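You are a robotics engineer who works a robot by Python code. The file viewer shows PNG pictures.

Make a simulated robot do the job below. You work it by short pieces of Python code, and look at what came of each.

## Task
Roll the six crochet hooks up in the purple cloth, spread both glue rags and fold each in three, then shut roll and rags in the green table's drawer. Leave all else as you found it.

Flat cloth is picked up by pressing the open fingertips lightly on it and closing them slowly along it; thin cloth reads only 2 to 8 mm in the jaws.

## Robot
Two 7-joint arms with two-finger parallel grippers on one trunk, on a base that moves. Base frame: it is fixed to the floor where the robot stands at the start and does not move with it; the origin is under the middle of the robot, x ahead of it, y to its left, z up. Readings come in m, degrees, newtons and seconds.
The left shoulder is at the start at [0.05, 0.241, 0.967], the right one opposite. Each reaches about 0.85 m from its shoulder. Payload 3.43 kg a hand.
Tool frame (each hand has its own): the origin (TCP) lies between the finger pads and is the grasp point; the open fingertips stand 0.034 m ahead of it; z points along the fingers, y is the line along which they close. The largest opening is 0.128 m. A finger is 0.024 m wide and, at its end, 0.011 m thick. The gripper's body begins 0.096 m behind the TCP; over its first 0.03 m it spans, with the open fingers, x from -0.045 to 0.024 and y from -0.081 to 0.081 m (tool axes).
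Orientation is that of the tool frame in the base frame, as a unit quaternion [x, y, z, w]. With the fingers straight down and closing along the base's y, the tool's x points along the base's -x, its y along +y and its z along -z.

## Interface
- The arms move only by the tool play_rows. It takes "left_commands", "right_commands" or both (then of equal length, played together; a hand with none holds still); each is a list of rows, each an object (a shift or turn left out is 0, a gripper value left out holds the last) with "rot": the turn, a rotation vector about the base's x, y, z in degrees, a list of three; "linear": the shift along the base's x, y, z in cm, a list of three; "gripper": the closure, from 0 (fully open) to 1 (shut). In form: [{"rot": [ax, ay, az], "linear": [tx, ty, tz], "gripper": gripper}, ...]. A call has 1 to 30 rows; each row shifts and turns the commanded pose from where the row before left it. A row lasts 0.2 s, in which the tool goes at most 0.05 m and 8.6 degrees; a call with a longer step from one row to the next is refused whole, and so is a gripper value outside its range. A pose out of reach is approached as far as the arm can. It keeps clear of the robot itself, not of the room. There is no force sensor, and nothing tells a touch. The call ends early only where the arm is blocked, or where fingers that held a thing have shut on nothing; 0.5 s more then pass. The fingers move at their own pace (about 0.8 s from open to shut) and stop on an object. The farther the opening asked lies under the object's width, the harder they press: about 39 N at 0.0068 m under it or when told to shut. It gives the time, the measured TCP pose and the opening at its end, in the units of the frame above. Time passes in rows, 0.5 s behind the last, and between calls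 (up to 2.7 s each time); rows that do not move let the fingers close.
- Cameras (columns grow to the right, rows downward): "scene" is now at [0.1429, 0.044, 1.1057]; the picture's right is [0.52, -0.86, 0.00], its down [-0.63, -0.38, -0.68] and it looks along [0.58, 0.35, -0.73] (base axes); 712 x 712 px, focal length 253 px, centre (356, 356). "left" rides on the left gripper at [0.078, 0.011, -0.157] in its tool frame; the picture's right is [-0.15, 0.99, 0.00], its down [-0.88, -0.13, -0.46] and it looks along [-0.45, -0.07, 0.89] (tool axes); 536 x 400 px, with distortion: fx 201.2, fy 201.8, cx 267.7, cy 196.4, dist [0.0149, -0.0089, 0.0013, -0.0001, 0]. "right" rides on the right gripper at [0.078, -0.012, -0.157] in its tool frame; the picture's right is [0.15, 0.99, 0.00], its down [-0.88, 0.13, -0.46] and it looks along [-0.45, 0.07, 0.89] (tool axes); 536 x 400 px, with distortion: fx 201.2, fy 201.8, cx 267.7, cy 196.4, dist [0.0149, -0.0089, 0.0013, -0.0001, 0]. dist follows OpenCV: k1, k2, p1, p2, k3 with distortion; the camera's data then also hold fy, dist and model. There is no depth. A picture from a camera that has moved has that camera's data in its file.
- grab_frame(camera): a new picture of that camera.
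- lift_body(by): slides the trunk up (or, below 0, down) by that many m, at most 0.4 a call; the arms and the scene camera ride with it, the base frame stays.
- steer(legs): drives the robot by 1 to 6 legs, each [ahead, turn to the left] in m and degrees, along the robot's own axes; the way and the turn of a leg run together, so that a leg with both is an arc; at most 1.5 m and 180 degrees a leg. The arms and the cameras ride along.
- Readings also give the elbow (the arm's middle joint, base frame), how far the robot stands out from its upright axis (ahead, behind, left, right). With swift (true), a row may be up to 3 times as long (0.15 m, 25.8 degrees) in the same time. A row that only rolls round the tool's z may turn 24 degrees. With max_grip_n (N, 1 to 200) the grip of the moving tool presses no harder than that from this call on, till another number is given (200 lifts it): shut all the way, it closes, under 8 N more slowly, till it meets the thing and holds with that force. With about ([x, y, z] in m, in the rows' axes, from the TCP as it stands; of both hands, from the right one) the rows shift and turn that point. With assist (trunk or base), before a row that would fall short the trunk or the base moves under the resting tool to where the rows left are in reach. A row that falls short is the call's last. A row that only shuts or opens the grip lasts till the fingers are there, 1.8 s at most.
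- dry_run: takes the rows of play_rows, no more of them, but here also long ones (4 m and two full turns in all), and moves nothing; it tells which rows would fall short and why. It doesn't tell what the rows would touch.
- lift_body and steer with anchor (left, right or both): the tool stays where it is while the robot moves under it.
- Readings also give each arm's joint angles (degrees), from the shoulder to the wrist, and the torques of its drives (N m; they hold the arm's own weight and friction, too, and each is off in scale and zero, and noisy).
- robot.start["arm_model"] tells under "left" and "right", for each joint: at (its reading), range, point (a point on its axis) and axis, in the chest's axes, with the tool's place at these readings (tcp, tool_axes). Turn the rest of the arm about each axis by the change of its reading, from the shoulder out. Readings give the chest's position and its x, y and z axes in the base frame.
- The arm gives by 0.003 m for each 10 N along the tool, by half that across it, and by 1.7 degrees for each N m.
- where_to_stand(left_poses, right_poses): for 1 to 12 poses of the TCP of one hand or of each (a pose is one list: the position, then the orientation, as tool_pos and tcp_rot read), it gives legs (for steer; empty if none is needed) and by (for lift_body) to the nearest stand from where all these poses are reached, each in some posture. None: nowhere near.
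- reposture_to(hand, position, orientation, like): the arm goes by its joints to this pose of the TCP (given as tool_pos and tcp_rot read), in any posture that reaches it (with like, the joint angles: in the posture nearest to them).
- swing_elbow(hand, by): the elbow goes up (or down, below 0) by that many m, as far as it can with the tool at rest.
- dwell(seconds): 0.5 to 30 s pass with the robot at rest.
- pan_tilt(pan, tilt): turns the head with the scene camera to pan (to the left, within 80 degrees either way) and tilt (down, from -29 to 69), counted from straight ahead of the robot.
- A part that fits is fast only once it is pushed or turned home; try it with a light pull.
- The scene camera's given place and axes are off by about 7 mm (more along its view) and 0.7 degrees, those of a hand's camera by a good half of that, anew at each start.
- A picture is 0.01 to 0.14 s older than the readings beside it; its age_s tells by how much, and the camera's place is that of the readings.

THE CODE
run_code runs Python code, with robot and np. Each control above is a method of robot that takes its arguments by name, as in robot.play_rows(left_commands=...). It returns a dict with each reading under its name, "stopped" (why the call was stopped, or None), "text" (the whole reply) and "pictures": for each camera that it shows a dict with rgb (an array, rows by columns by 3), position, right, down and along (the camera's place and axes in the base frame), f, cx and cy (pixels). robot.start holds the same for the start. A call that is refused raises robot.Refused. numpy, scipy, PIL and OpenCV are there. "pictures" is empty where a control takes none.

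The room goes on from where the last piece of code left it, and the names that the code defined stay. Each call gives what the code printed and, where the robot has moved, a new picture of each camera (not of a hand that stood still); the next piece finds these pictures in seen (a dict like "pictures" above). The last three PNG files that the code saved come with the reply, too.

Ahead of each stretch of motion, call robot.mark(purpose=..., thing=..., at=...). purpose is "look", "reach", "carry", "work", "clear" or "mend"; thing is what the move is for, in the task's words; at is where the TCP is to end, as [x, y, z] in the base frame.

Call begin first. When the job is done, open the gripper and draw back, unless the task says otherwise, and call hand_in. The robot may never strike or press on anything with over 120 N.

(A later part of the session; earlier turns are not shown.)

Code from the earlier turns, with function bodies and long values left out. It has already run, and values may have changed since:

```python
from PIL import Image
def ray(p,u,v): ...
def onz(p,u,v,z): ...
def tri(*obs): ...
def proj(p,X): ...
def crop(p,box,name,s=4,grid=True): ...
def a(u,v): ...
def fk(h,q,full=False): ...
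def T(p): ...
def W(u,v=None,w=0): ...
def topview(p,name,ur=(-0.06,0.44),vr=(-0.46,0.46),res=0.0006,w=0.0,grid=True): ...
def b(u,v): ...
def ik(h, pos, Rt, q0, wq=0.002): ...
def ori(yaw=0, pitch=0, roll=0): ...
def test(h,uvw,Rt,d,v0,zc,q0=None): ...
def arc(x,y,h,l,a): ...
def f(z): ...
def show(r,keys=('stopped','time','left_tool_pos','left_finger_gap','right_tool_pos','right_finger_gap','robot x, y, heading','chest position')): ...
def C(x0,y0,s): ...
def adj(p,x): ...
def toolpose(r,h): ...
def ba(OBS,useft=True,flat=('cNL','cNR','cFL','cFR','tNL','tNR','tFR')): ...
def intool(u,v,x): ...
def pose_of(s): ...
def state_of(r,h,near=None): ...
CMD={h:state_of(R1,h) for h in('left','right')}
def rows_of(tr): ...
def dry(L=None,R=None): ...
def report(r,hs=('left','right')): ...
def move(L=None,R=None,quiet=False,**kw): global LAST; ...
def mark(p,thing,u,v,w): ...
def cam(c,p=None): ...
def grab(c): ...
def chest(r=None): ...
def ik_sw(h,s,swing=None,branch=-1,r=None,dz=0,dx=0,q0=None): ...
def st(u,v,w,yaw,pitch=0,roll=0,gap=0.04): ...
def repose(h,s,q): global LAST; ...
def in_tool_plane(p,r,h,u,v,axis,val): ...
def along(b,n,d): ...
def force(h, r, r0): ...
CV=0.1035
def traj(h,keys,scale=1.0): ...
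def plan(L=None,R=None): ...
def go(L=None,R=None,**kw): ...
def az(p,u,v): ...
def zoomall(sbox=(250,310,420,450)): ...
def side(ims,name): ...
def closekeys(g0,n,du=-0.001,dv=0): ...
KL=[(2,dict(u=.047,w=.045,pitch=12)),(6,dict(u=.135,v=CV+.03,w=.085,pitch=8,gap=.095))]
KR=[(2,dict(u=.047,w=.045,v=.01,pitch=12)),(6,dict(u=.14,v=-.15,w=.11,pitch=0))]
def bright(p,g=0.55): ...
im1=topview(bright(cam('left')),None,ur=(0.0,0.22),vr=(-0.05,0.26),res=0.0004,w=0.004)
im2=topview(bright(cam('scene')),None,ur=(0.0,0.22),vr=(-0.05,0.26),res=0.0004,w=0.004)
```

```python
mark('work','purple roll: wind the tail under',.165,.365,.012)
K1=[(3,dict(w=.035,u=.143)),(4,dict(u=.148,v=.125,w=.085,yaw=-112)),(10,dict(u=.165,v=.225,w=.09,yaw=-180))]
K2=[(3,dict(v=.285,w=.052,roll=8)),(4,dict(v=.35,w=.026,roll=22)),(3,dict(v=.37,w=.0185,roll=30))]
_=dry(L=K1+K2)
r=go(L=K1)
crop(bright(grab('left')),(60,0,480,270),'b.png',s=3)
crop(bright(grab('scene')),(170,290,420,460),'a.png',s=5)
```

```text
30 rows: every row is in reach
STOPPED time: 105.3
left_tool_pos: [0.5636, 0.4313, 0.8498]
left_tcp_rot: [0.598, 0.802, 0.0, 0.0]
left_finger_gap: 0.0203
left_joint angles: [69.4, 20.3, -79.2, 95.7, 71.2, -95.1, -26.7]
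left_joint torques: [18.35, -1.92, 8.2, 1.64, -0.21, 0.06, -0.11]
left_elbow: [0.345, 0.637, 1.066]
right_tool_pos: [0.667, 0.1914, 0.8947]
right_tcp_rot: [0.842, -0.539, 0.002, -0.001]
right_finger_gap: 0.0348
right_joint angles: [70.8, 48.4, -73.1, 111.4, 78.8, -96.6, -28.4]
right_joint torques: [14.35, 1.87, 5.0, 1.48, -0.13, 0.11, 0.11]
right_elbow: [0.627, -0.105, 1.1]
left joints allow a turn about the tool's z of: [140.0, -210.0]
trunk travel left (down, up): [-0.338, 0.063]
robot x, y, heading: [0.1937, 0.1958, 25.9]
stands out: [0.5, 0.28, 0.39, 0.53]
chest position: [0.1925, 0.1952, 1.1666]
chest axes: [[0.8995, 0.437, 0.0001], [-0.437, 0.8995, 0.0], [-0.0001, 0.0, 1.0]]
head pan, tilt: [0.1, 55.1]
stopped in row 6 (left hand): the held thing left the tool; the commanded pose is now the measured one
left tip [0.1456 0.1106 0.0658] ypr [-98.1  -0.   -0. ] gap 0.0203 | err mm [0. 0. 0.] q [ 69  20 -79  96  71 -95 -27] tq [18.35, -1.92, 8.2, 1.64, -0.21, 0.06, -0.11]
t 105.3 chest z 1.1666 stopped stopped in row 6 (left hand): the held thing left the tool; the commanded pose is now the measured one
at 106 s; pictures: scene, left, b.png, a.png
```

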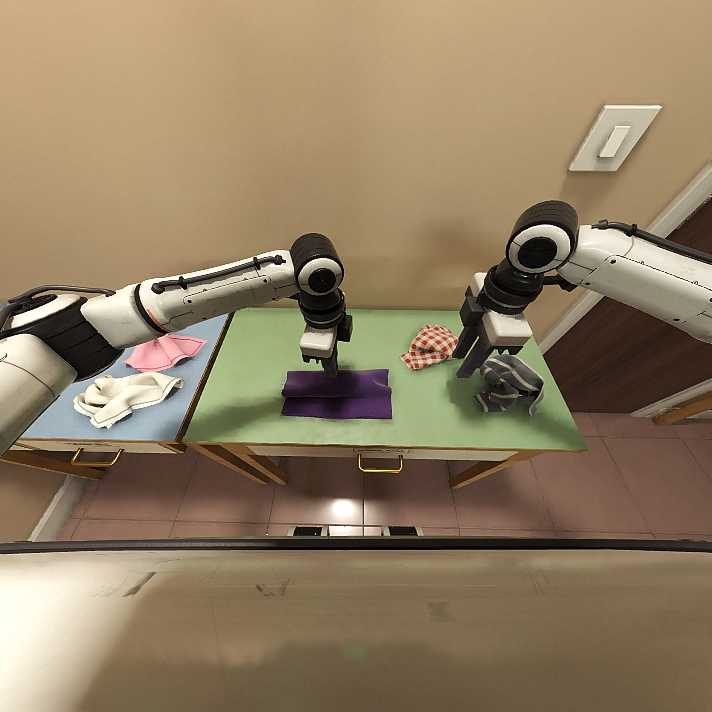

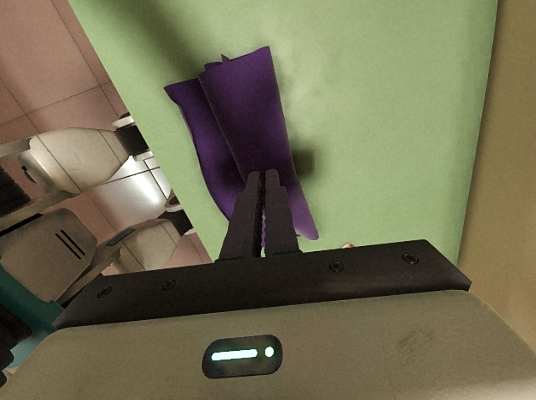

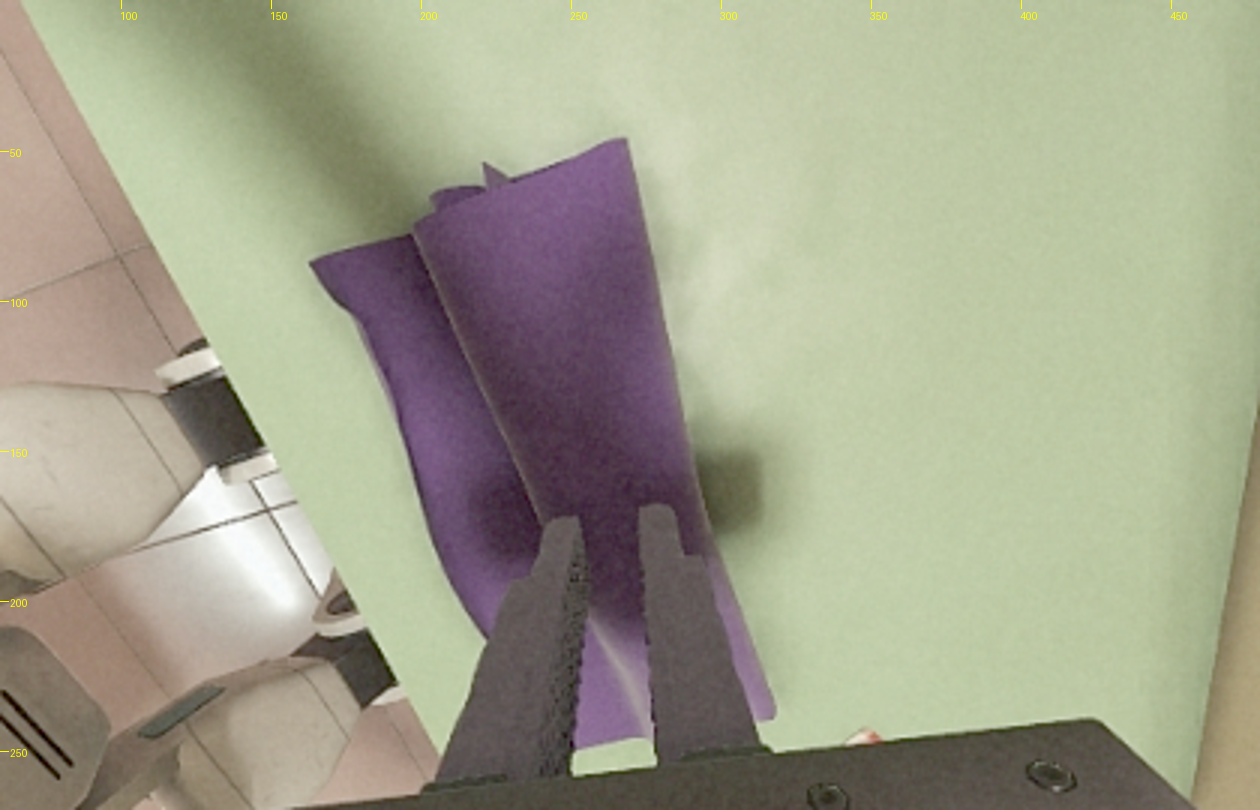

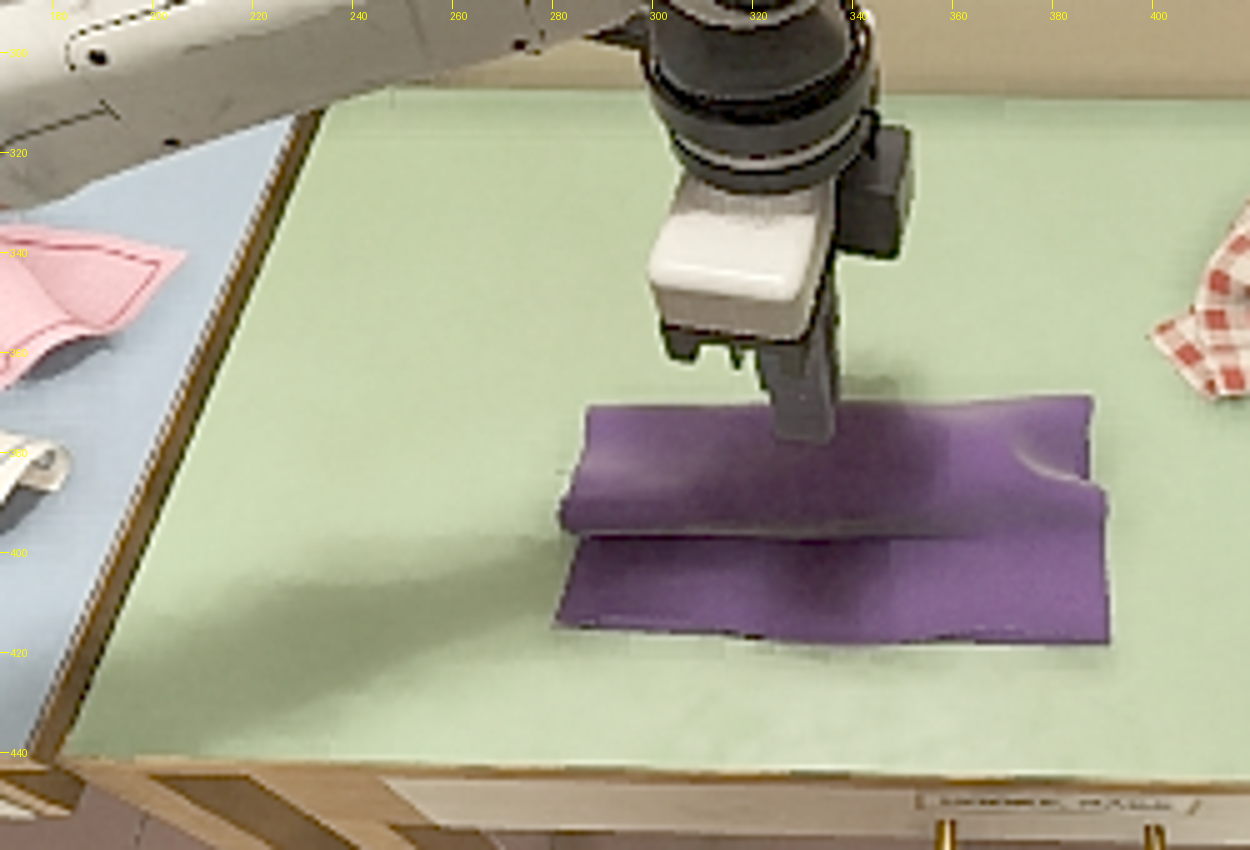

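```python
im1=topview(bright(cam('left')),None,ur=(0.03,0.22),vr=(-0.05,0.26),res=0.0004,w=0.012)
im2=topview(bright(cam('scene')),None,ur=(0.03,0.22),vr=(-0.05,0.26),res=0.0004,w=0.012)
side([im1,im2],'a.png')
crop(bright(seen['left']),(150,30,330,260),'b.png',s=5)
crop(bright(grab('right')),(200,190,340,270),'c.png',s=8)
print(grab('left').keys())
```

```text
dict_keys(['position', 'right', 'down', 'along', 'f', 'cx', 'cy', 'fy', 'dist', 'model', 'age_s', 'rgb'])
at 106 s; pictures: a.png, b.png, c.png
```

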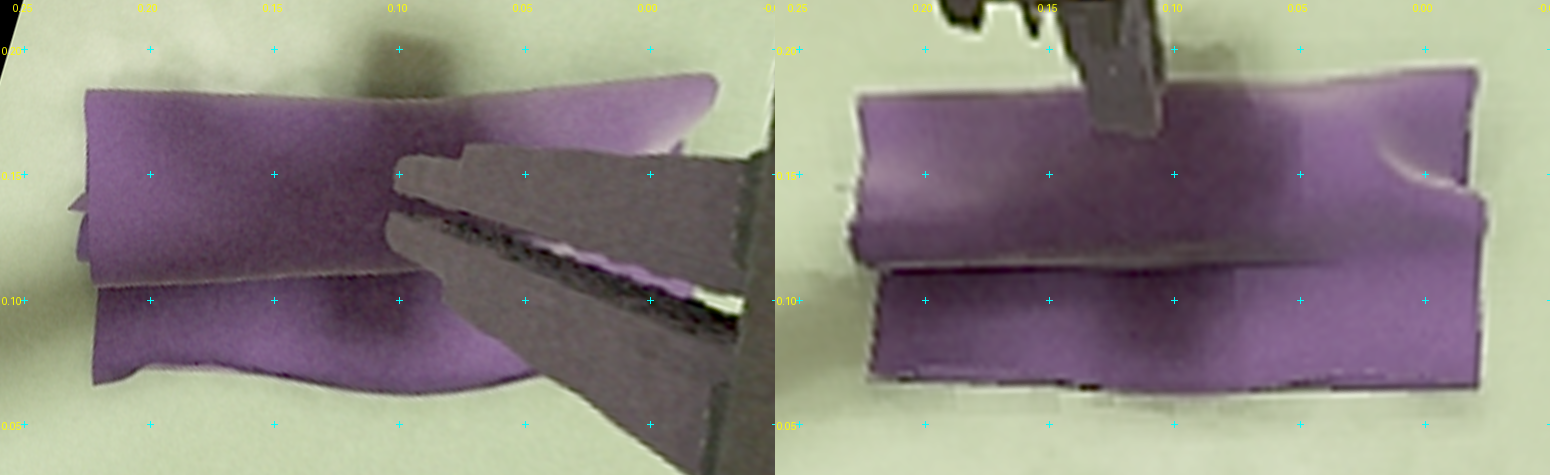

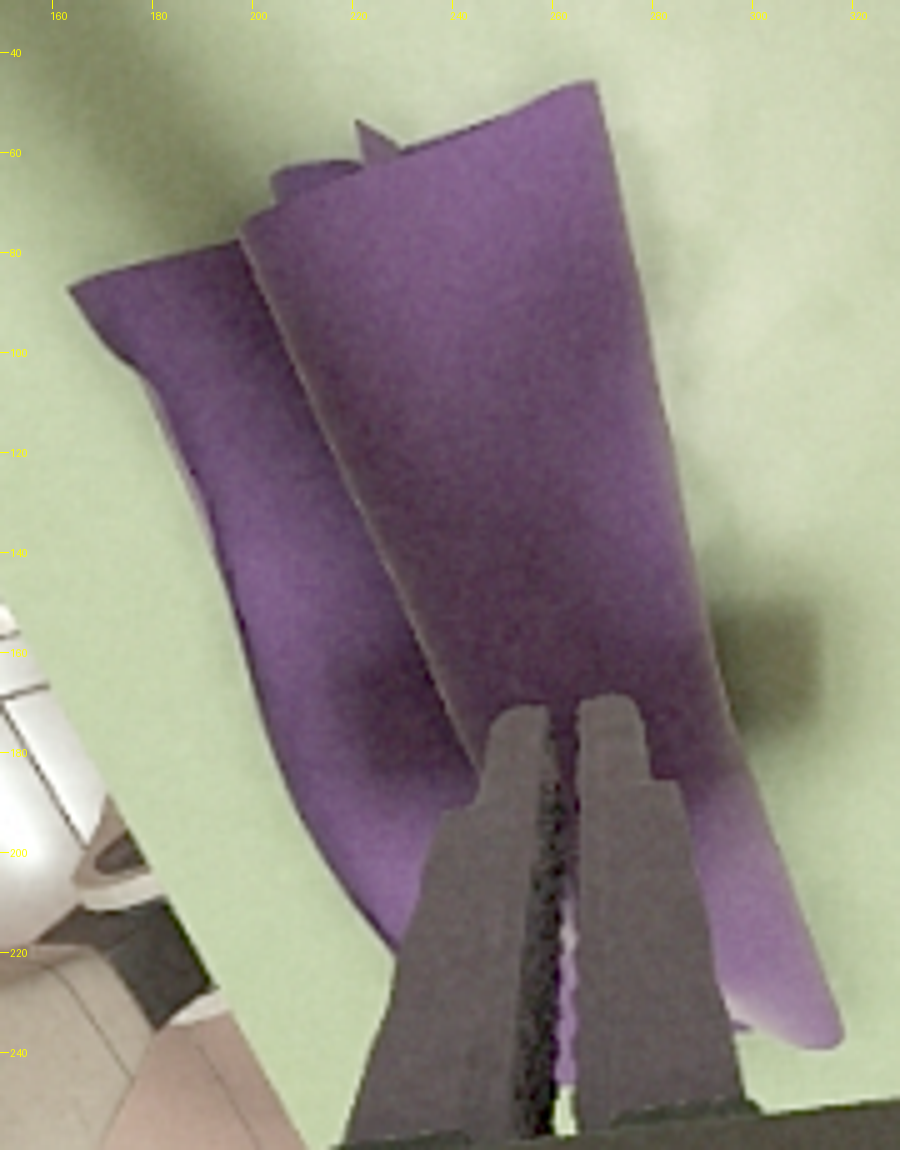

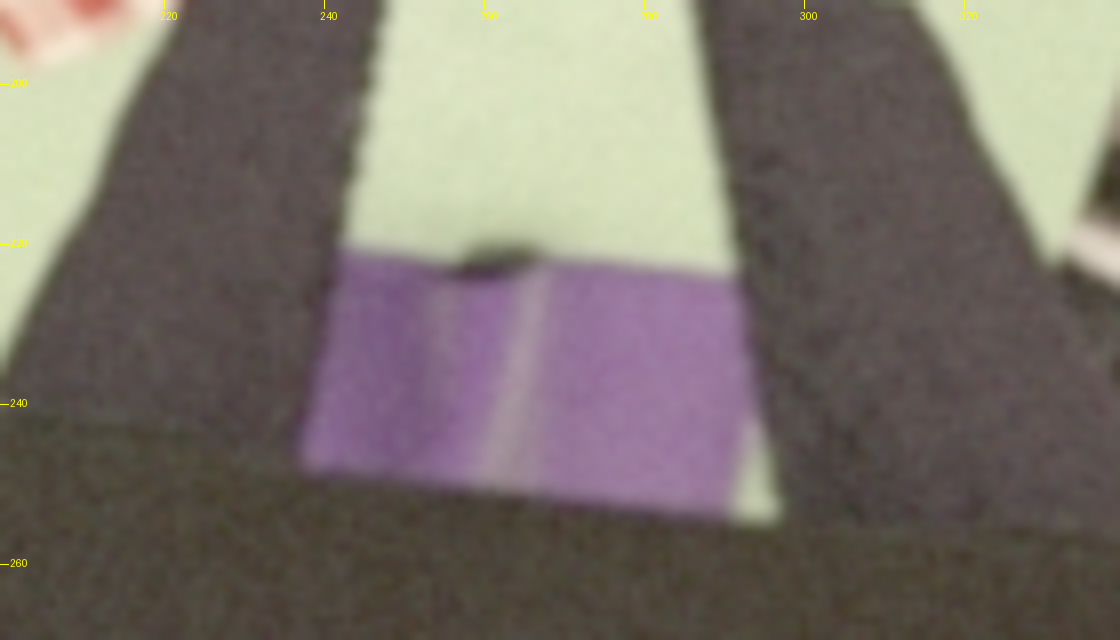

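```python
mark('mend','purple roll',.1465,CV,.002)
r=go(L=[(3,dict(u=.1465,v=CV,w=.045,yaw=-90,pitch=0,roll=0,gap=.094)),(2,dict(w=.04)),(3,dict(w=.0035))],max_grip_n=25)
r=move(L=[(1,dict(gap=.06))])
crop(bright(grab('left')),(130,0,410,270),'a.png',s=3)
r=move(L=[(1,dict(w=.001)),(1,dict(gap=.028))])
crop(bright(grab('left')),(130,0,410,270),'b.png',s=3)
crop(bright(grab('scene')),(250,320,420,450),'c.png',s=7)
```

```text
left tip [0.1469 0.1035 0.0032] ypr [-89.9  -0.1  -0.1] gap 0.0944 | err mm [ 0.4 -0.  -0.3] q [ 64  18 -82  90  65 -89 -21] tq [18.19, -1.3, 8.31, 2.89, -0.18, 0.04, -0.09]
t 108.2 chest z 1.1666 stopped None
left tip [0.1462 0.1038 0.003 ] ypr [-89.9  -0.1   0.1] gap 0.0585 | err mm [-0.3  0.3 -0.5] q [ 64  18 -82  90  65 -89 -21] tq [18.67, -1.46, 8.23, 2.73, -0.15, -0.09, -0.05]
t 109.8 chest z 1.1666 stopped None
left tip [0.1461 0.1028 0.0023] ypr [-89.9  -0.1  -0.1] gap 0.0380 | err mm [-0.4 -0.7  1.3] q [ 63  18 -82  90  65 -89 -21] tq [17.11, -1.71, 7.6, 1.61, -0.36, 0.04, -0.16]
t 111.4 chest z 1.1666 stopped None
at 112 s; pictures: scene, left, a.png, b.png, c.png
```

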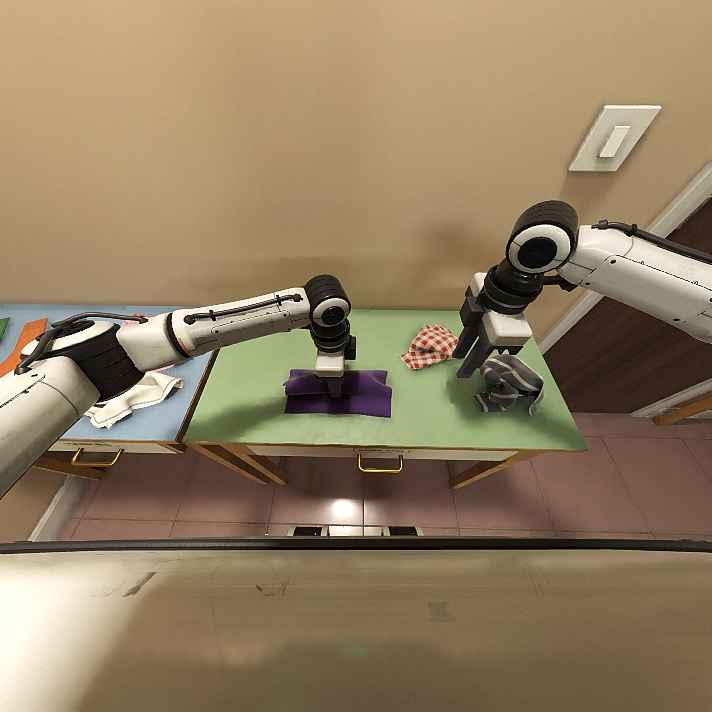

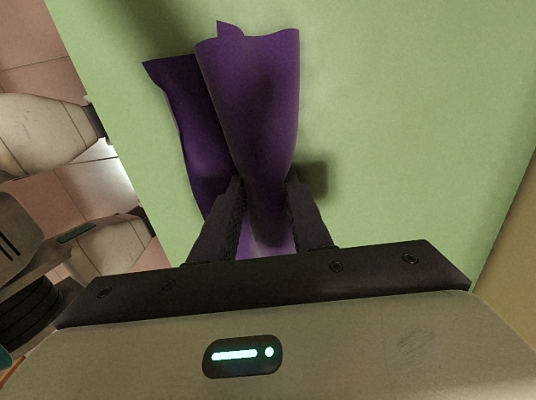

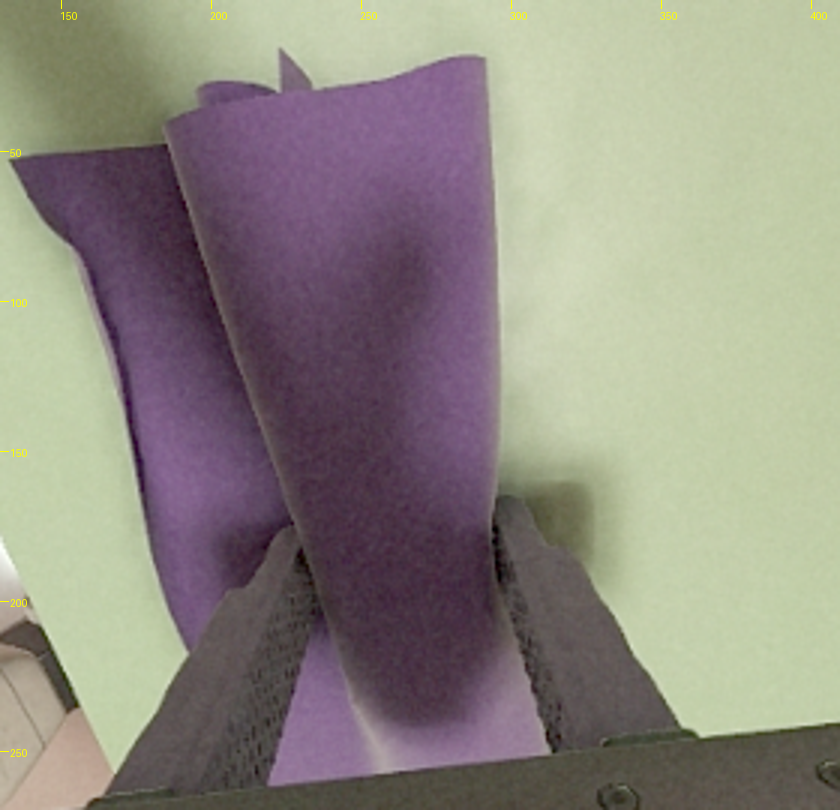

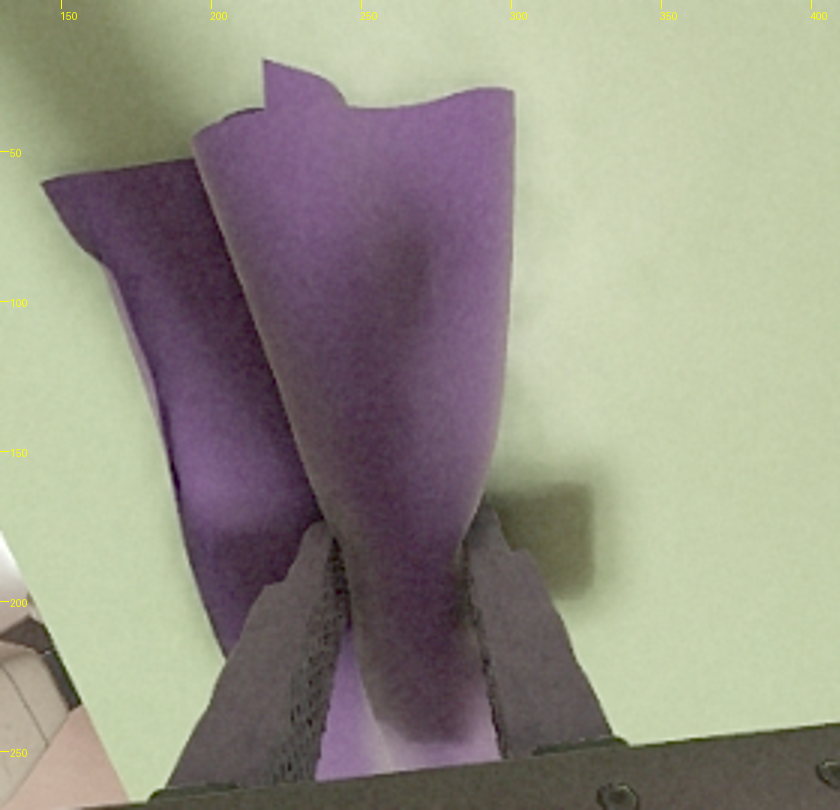

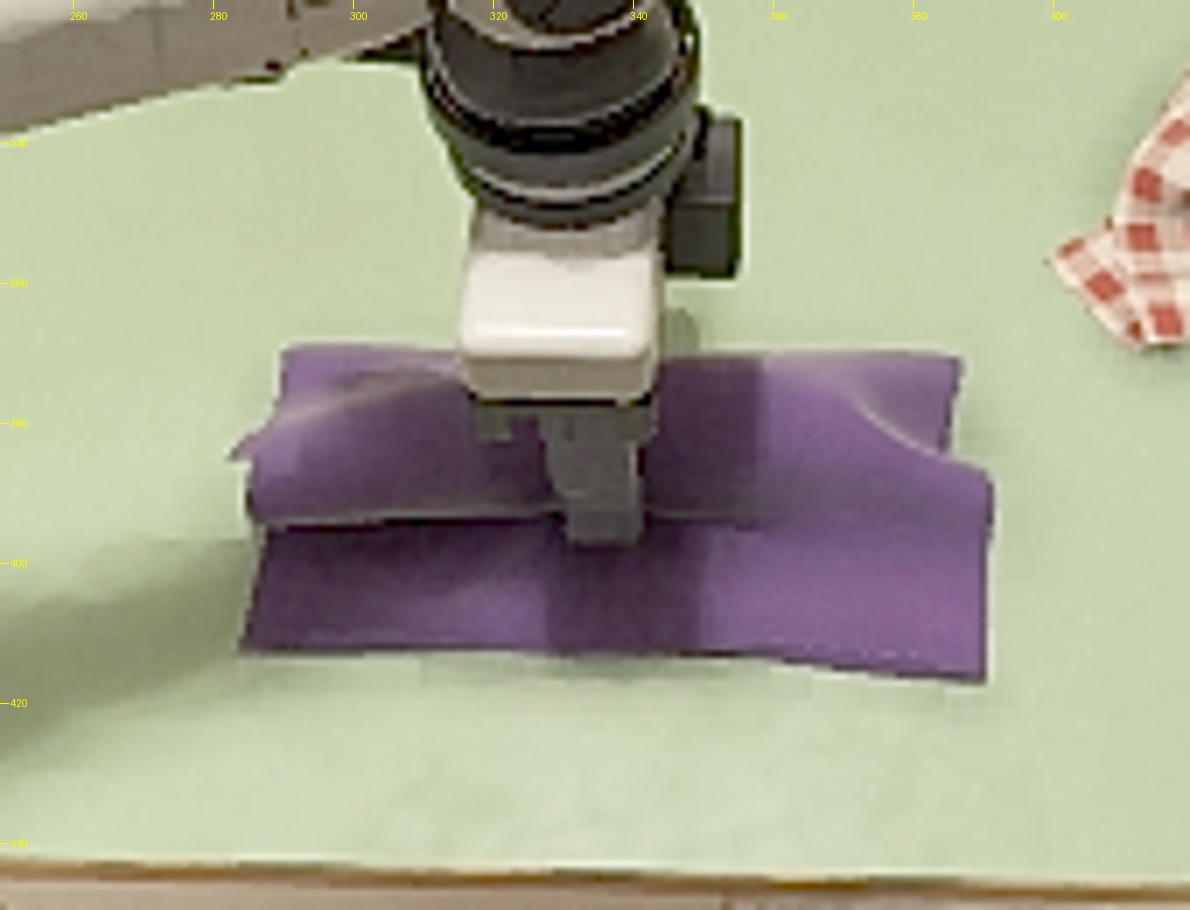

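```python
mark('mend','purple roll: draw the wrap snug',.131,CV,.001)
CMD['left'][6]=0.038
r=move(L=[(1,dict(gap=.046,w=.0005,u=.1455)),(2,dict(gap=.058,u=.139)),(2,dict(gap=.070,u=.132)),(2,{})])
crop(bright(grab('left')),(130,0,410,270),'b.png',s=3)
crop(bright(grab('scene')),(250,320,420,450),'c.png',s=7)
```

```text
left tip [0.1319 0.1034 0.0011] ypr [-90.   -0.1  -0.1] gap 0.0697 | err mm [-0.1 -0.1  0.6] q [ 62  19 -82  94  64 -90 -19] tq [15.69, -1.52, 6.8, 2.72, 0.08, -0.26, -0.07]
t 114.3 chest z 1.1666 stopped None
at 114 s; pictures: scene, left, b.png, c.png
```

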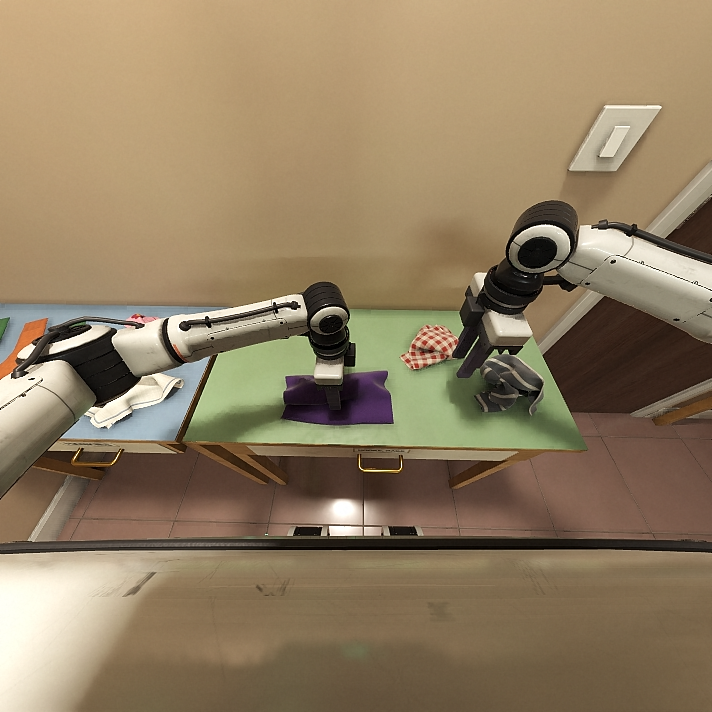

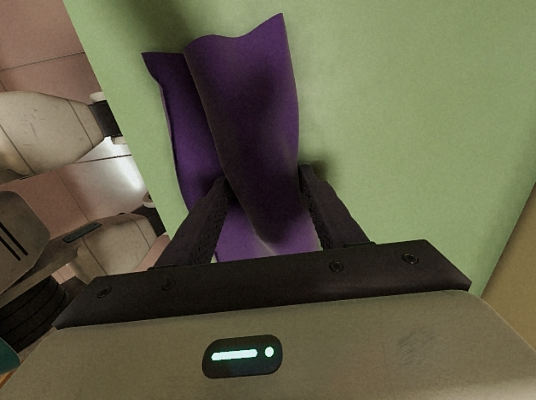

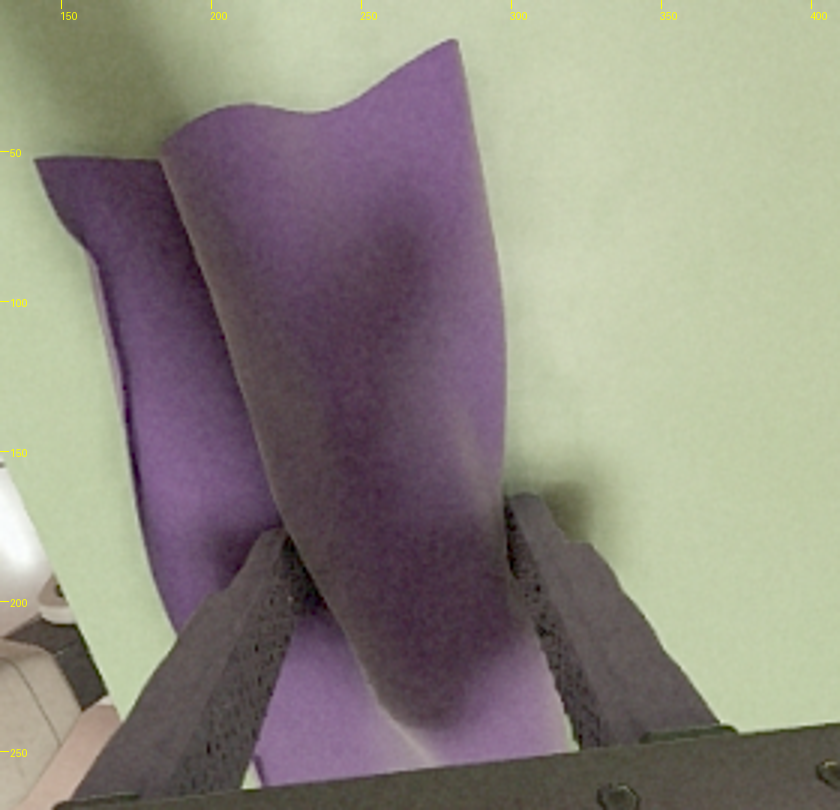

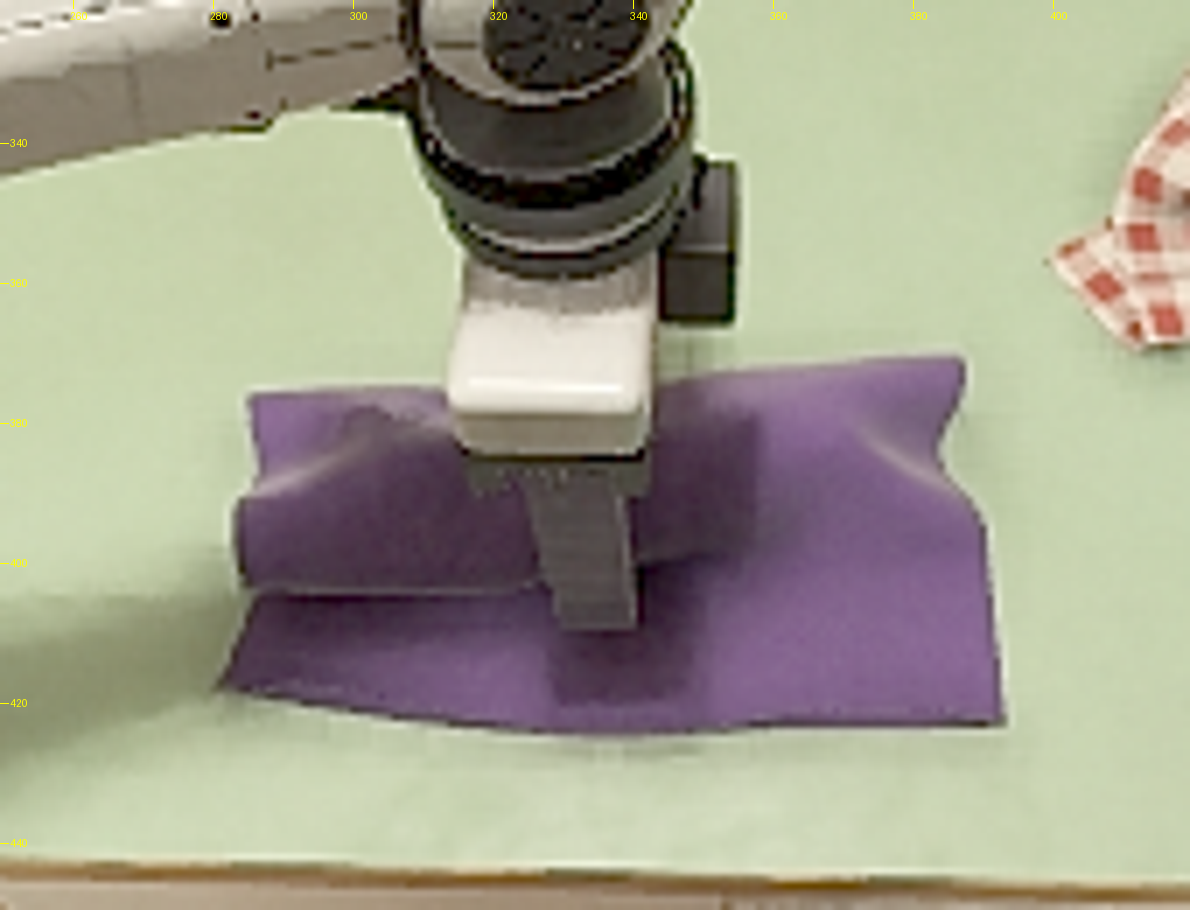

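```python
mark('mend','purple roll: check the grip with a short lift',.138,CV,.025)
r=move(L=[(2,dict(w=.0035,u=.134,gap=.066)),(2,dict(u=.139,gap=.052)),(1,dict(w=.002)),(1,dict(gap=0))],max_grip_n=25)
r=move(L=[(4,dict(w=.022))])
crop(bright(grab('left')),(130,0,410,270),'a.png',s=3)
crop(bright(grab('scene')),(250,320,420,450),'c.png',s=7)
```

```text
left tip [0.1392 0.103  0.0029] ypr [-89.9  -0.   -0. ] gap 0.0424 | err mm [ 0.2 -0.5  0.9] q [ 63  19 -82  92  64 -90 -20] tq [16.68, -1.38, 7.24, 2.55, -0.17, 0.11, -0.1]
t 116.1 chest z 1.1666 stopped None
left tip [0.1388 0.1034 0.0214] ypr [-89.8  -0.1  -0.1] gap 0.0421 | err mm [-0.2 -0.1 -0.6] q [ 64  19 -81  94  66 -92 -19] tq [20.1, -1.46, 9.11, 3.3, -0.02, -0.2, -0.05]
t 117.6 chest z 1.1666 stopped None
at 118 s; pictures: scene, left, a.png, c.png
```

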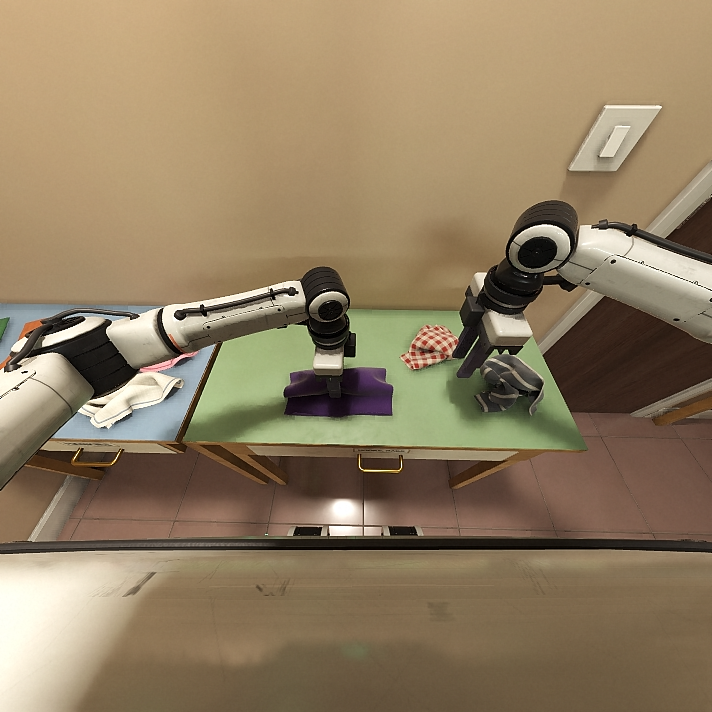

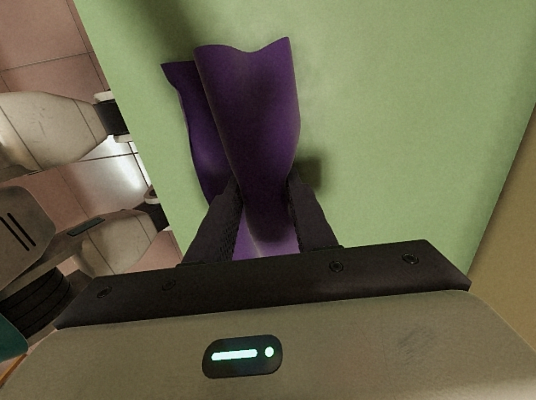

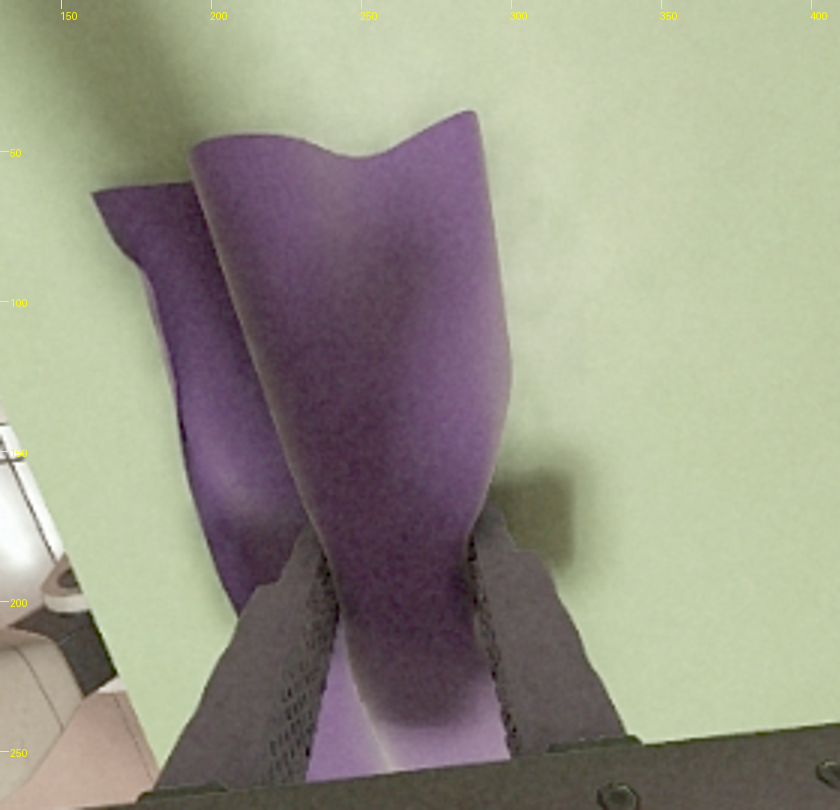

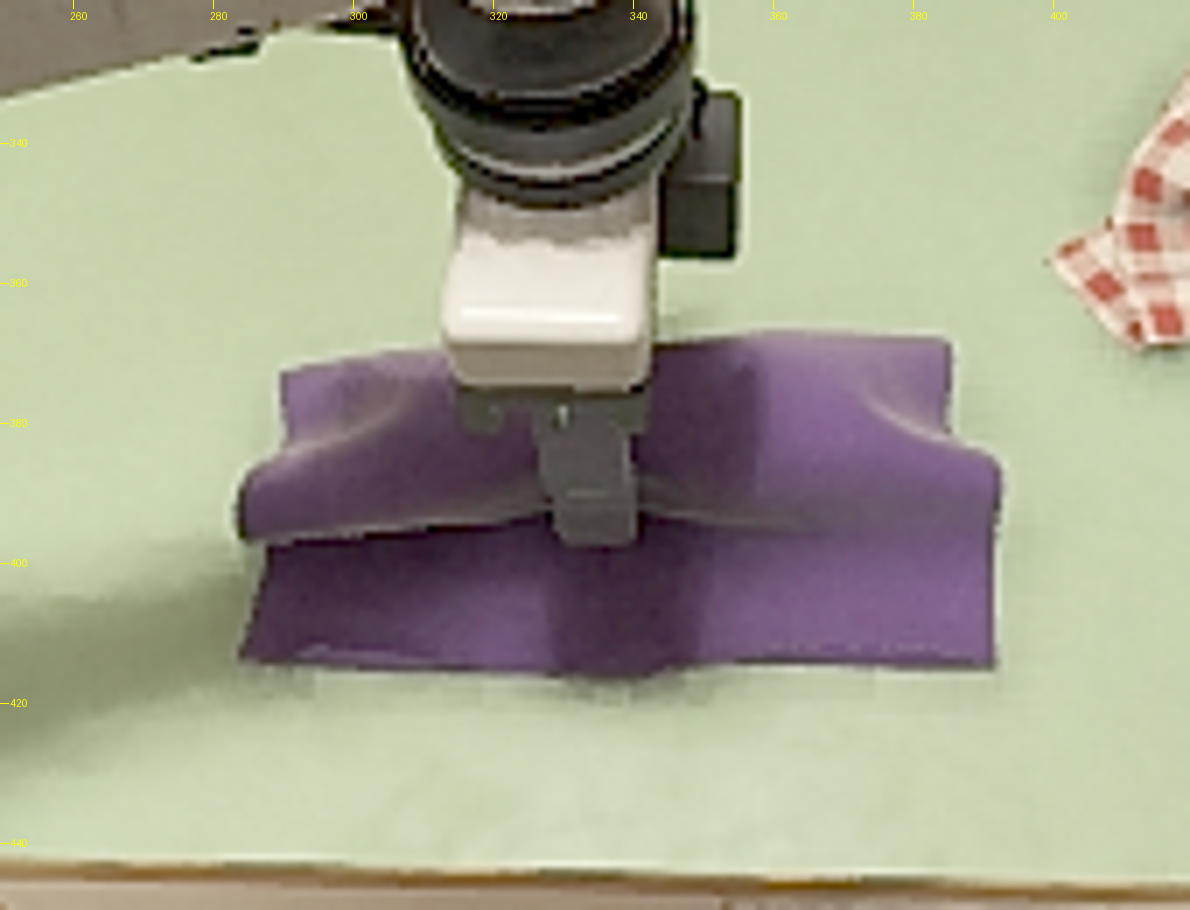

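```python
mark('mend','purple cloth: open the loose outer turn',.085,CV,.04)
r=move(L=[(3,dict(w=.004)),(1,dict(gap=.07))],quiet=True)
KL=[(3,dict(w=.07,v=.11)),(5,dict(u=.085,v=.19,w=.045,gap=.026))]
KR=[(2,dict(v=-.13)),(6,dict(u=.085,v=.016,w=.045,gap=.026))]
r=go(KL,KR)
def tv3(ur,vr,w=0.003,res=0.0004,name='a.png',cs=('left','right','scene')):
    ims=[topview(bright(cam(c,grab(c))),None,ur=ur,vr=vr,res=res,w=w) for c in cs]
    Wd=max(i.width for i in ims);H=sum(i.height for i in ims);o=Image.new('RGB',(Wd,H));y=0
    for i in ims:o.paste(i,(0,y));y+=i.height
    o.save(name)
tv3((0.03,0.21),(-0.06,0.27))
```

```text
left tip [0.0846 0.1899 0.0445] ypr [-90.2   0.1  -0.1] gap 0.0341 | err mm [-0.4 -0.1 -0.5] q [ 63  38 -79 116  68 -94 -17] tq [15.26, 0.39, 8.33, 2.44, -0.24, 0.03, -0.08]
right tip [0.0842 0.0153 0.0452] ypr [90.1  0.2 -0.1] gap 0.0268 | err mm [-0.8 -0.7  0.2] q [ 65  22 -82 108  67 -96  -6] tq [14.15, -0.32, 4.97, 2.73, -0.06, 0.18, 0.03]
t 121.0 chest z 1.1659 stopped None
at 121 s; pictures: scene, right, left, a.png
```

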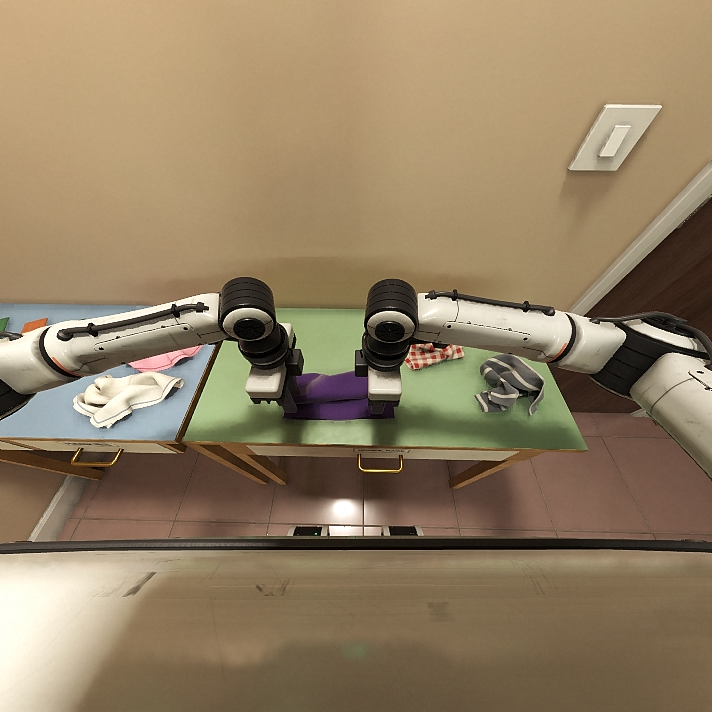

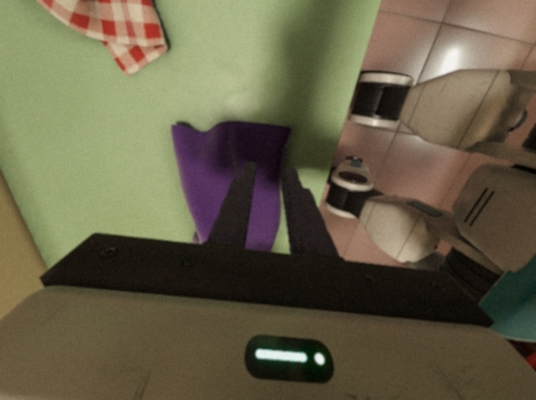

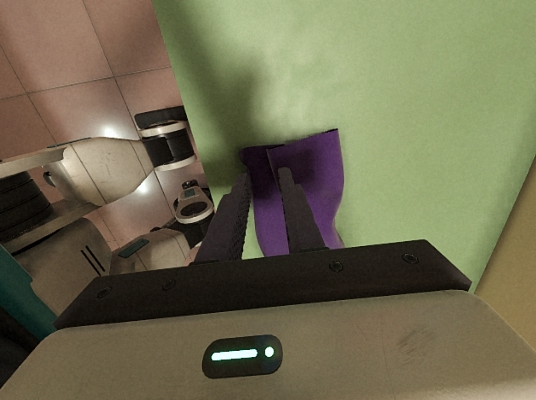

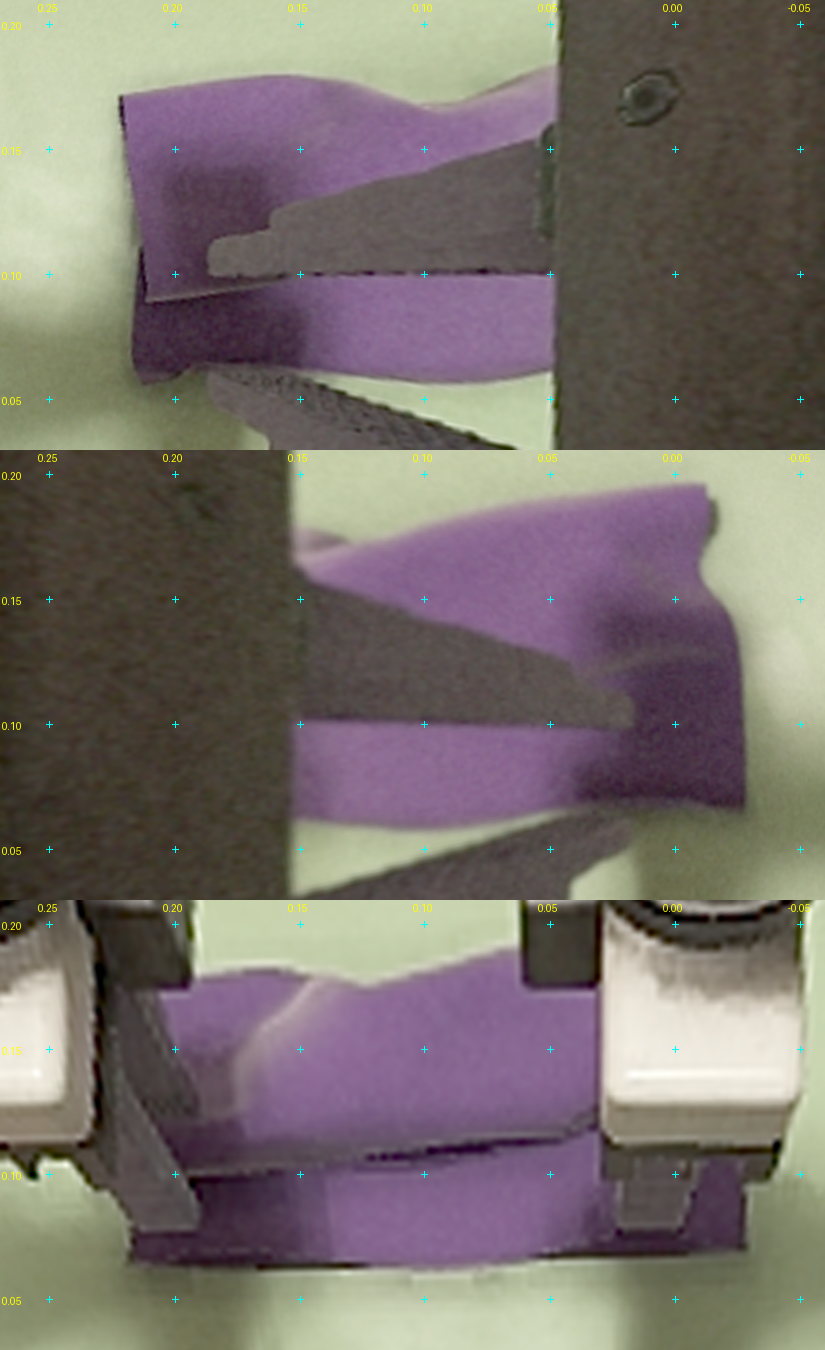

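```python
r=go(L=[(2,dict(u=.068,v=.182,w=.022,gap=.022)),(3,dict(u=.0695,w=-.001))],R=[(2,dict(u=.073,v=.009,w=.022,gap=.024)),(3,dict(u=.0745,w=-.001))],max_grip_n=15)
r=move(L=[(1,dict(gap=.012)),(1,dict(gap=0))],R=[(1,dict(gap=.012)),(1,dict(gap=0))])
crop(bright(grab('left')),(170,90,390,270),'a.png',s=4)
crop(bright(grab('right')),(150,90,370,270),'b.png',s=4)
```

```text
left tip [0.0698 0.182  0.0009] ypr [-90.2   0.4  -0. ] gap 0.0208 | err mm [ 0.3 -0.   1.9] q [ 58  37 -82 115  62 -90 -15] tq [13.41, -0.21, 6.16, 1.96, -0.03, 0.24, -0.07]
right tip [0.0741 0.008  0.0009] ypr [90.1  0.4 -0.2] gap 0.0239 | err mm [-0.4 -1.   1.9] q [ 61  23 -86 107  62 -91  -6] tq [12.7, -0.17, 3.86, 2.83, 0.0, 0.23, 0.14]
t 122.6 chest z 1.1658 stopped None
left tip [0.0703 0.1813 0.0009] ypr [-90.    0.3  -0.1] gap 0.0021 | err mm [ 0.8 -0.7  1.9] q [ 58  37 -82 114  62 -90 -15] tq [12.59, 0.02, 5.91, 2.54, 0.1, 0.05, -0.06]
right tip [0.0745 0.0084 0.001 ] ypr [90.2  0.1 -0.1] gap 0.0021 | err mm [-0.  -0.6  2. ] q [ 61  23 -86 107  63 -91  -6] tq [12.46, -0.71, 3.69, 2.21, -0.15, 0.25, 0.1]
t 129.1 chest z 1.1656 stopped None
at 129 s; pictures: scene, right, left, a.png, b.png
```

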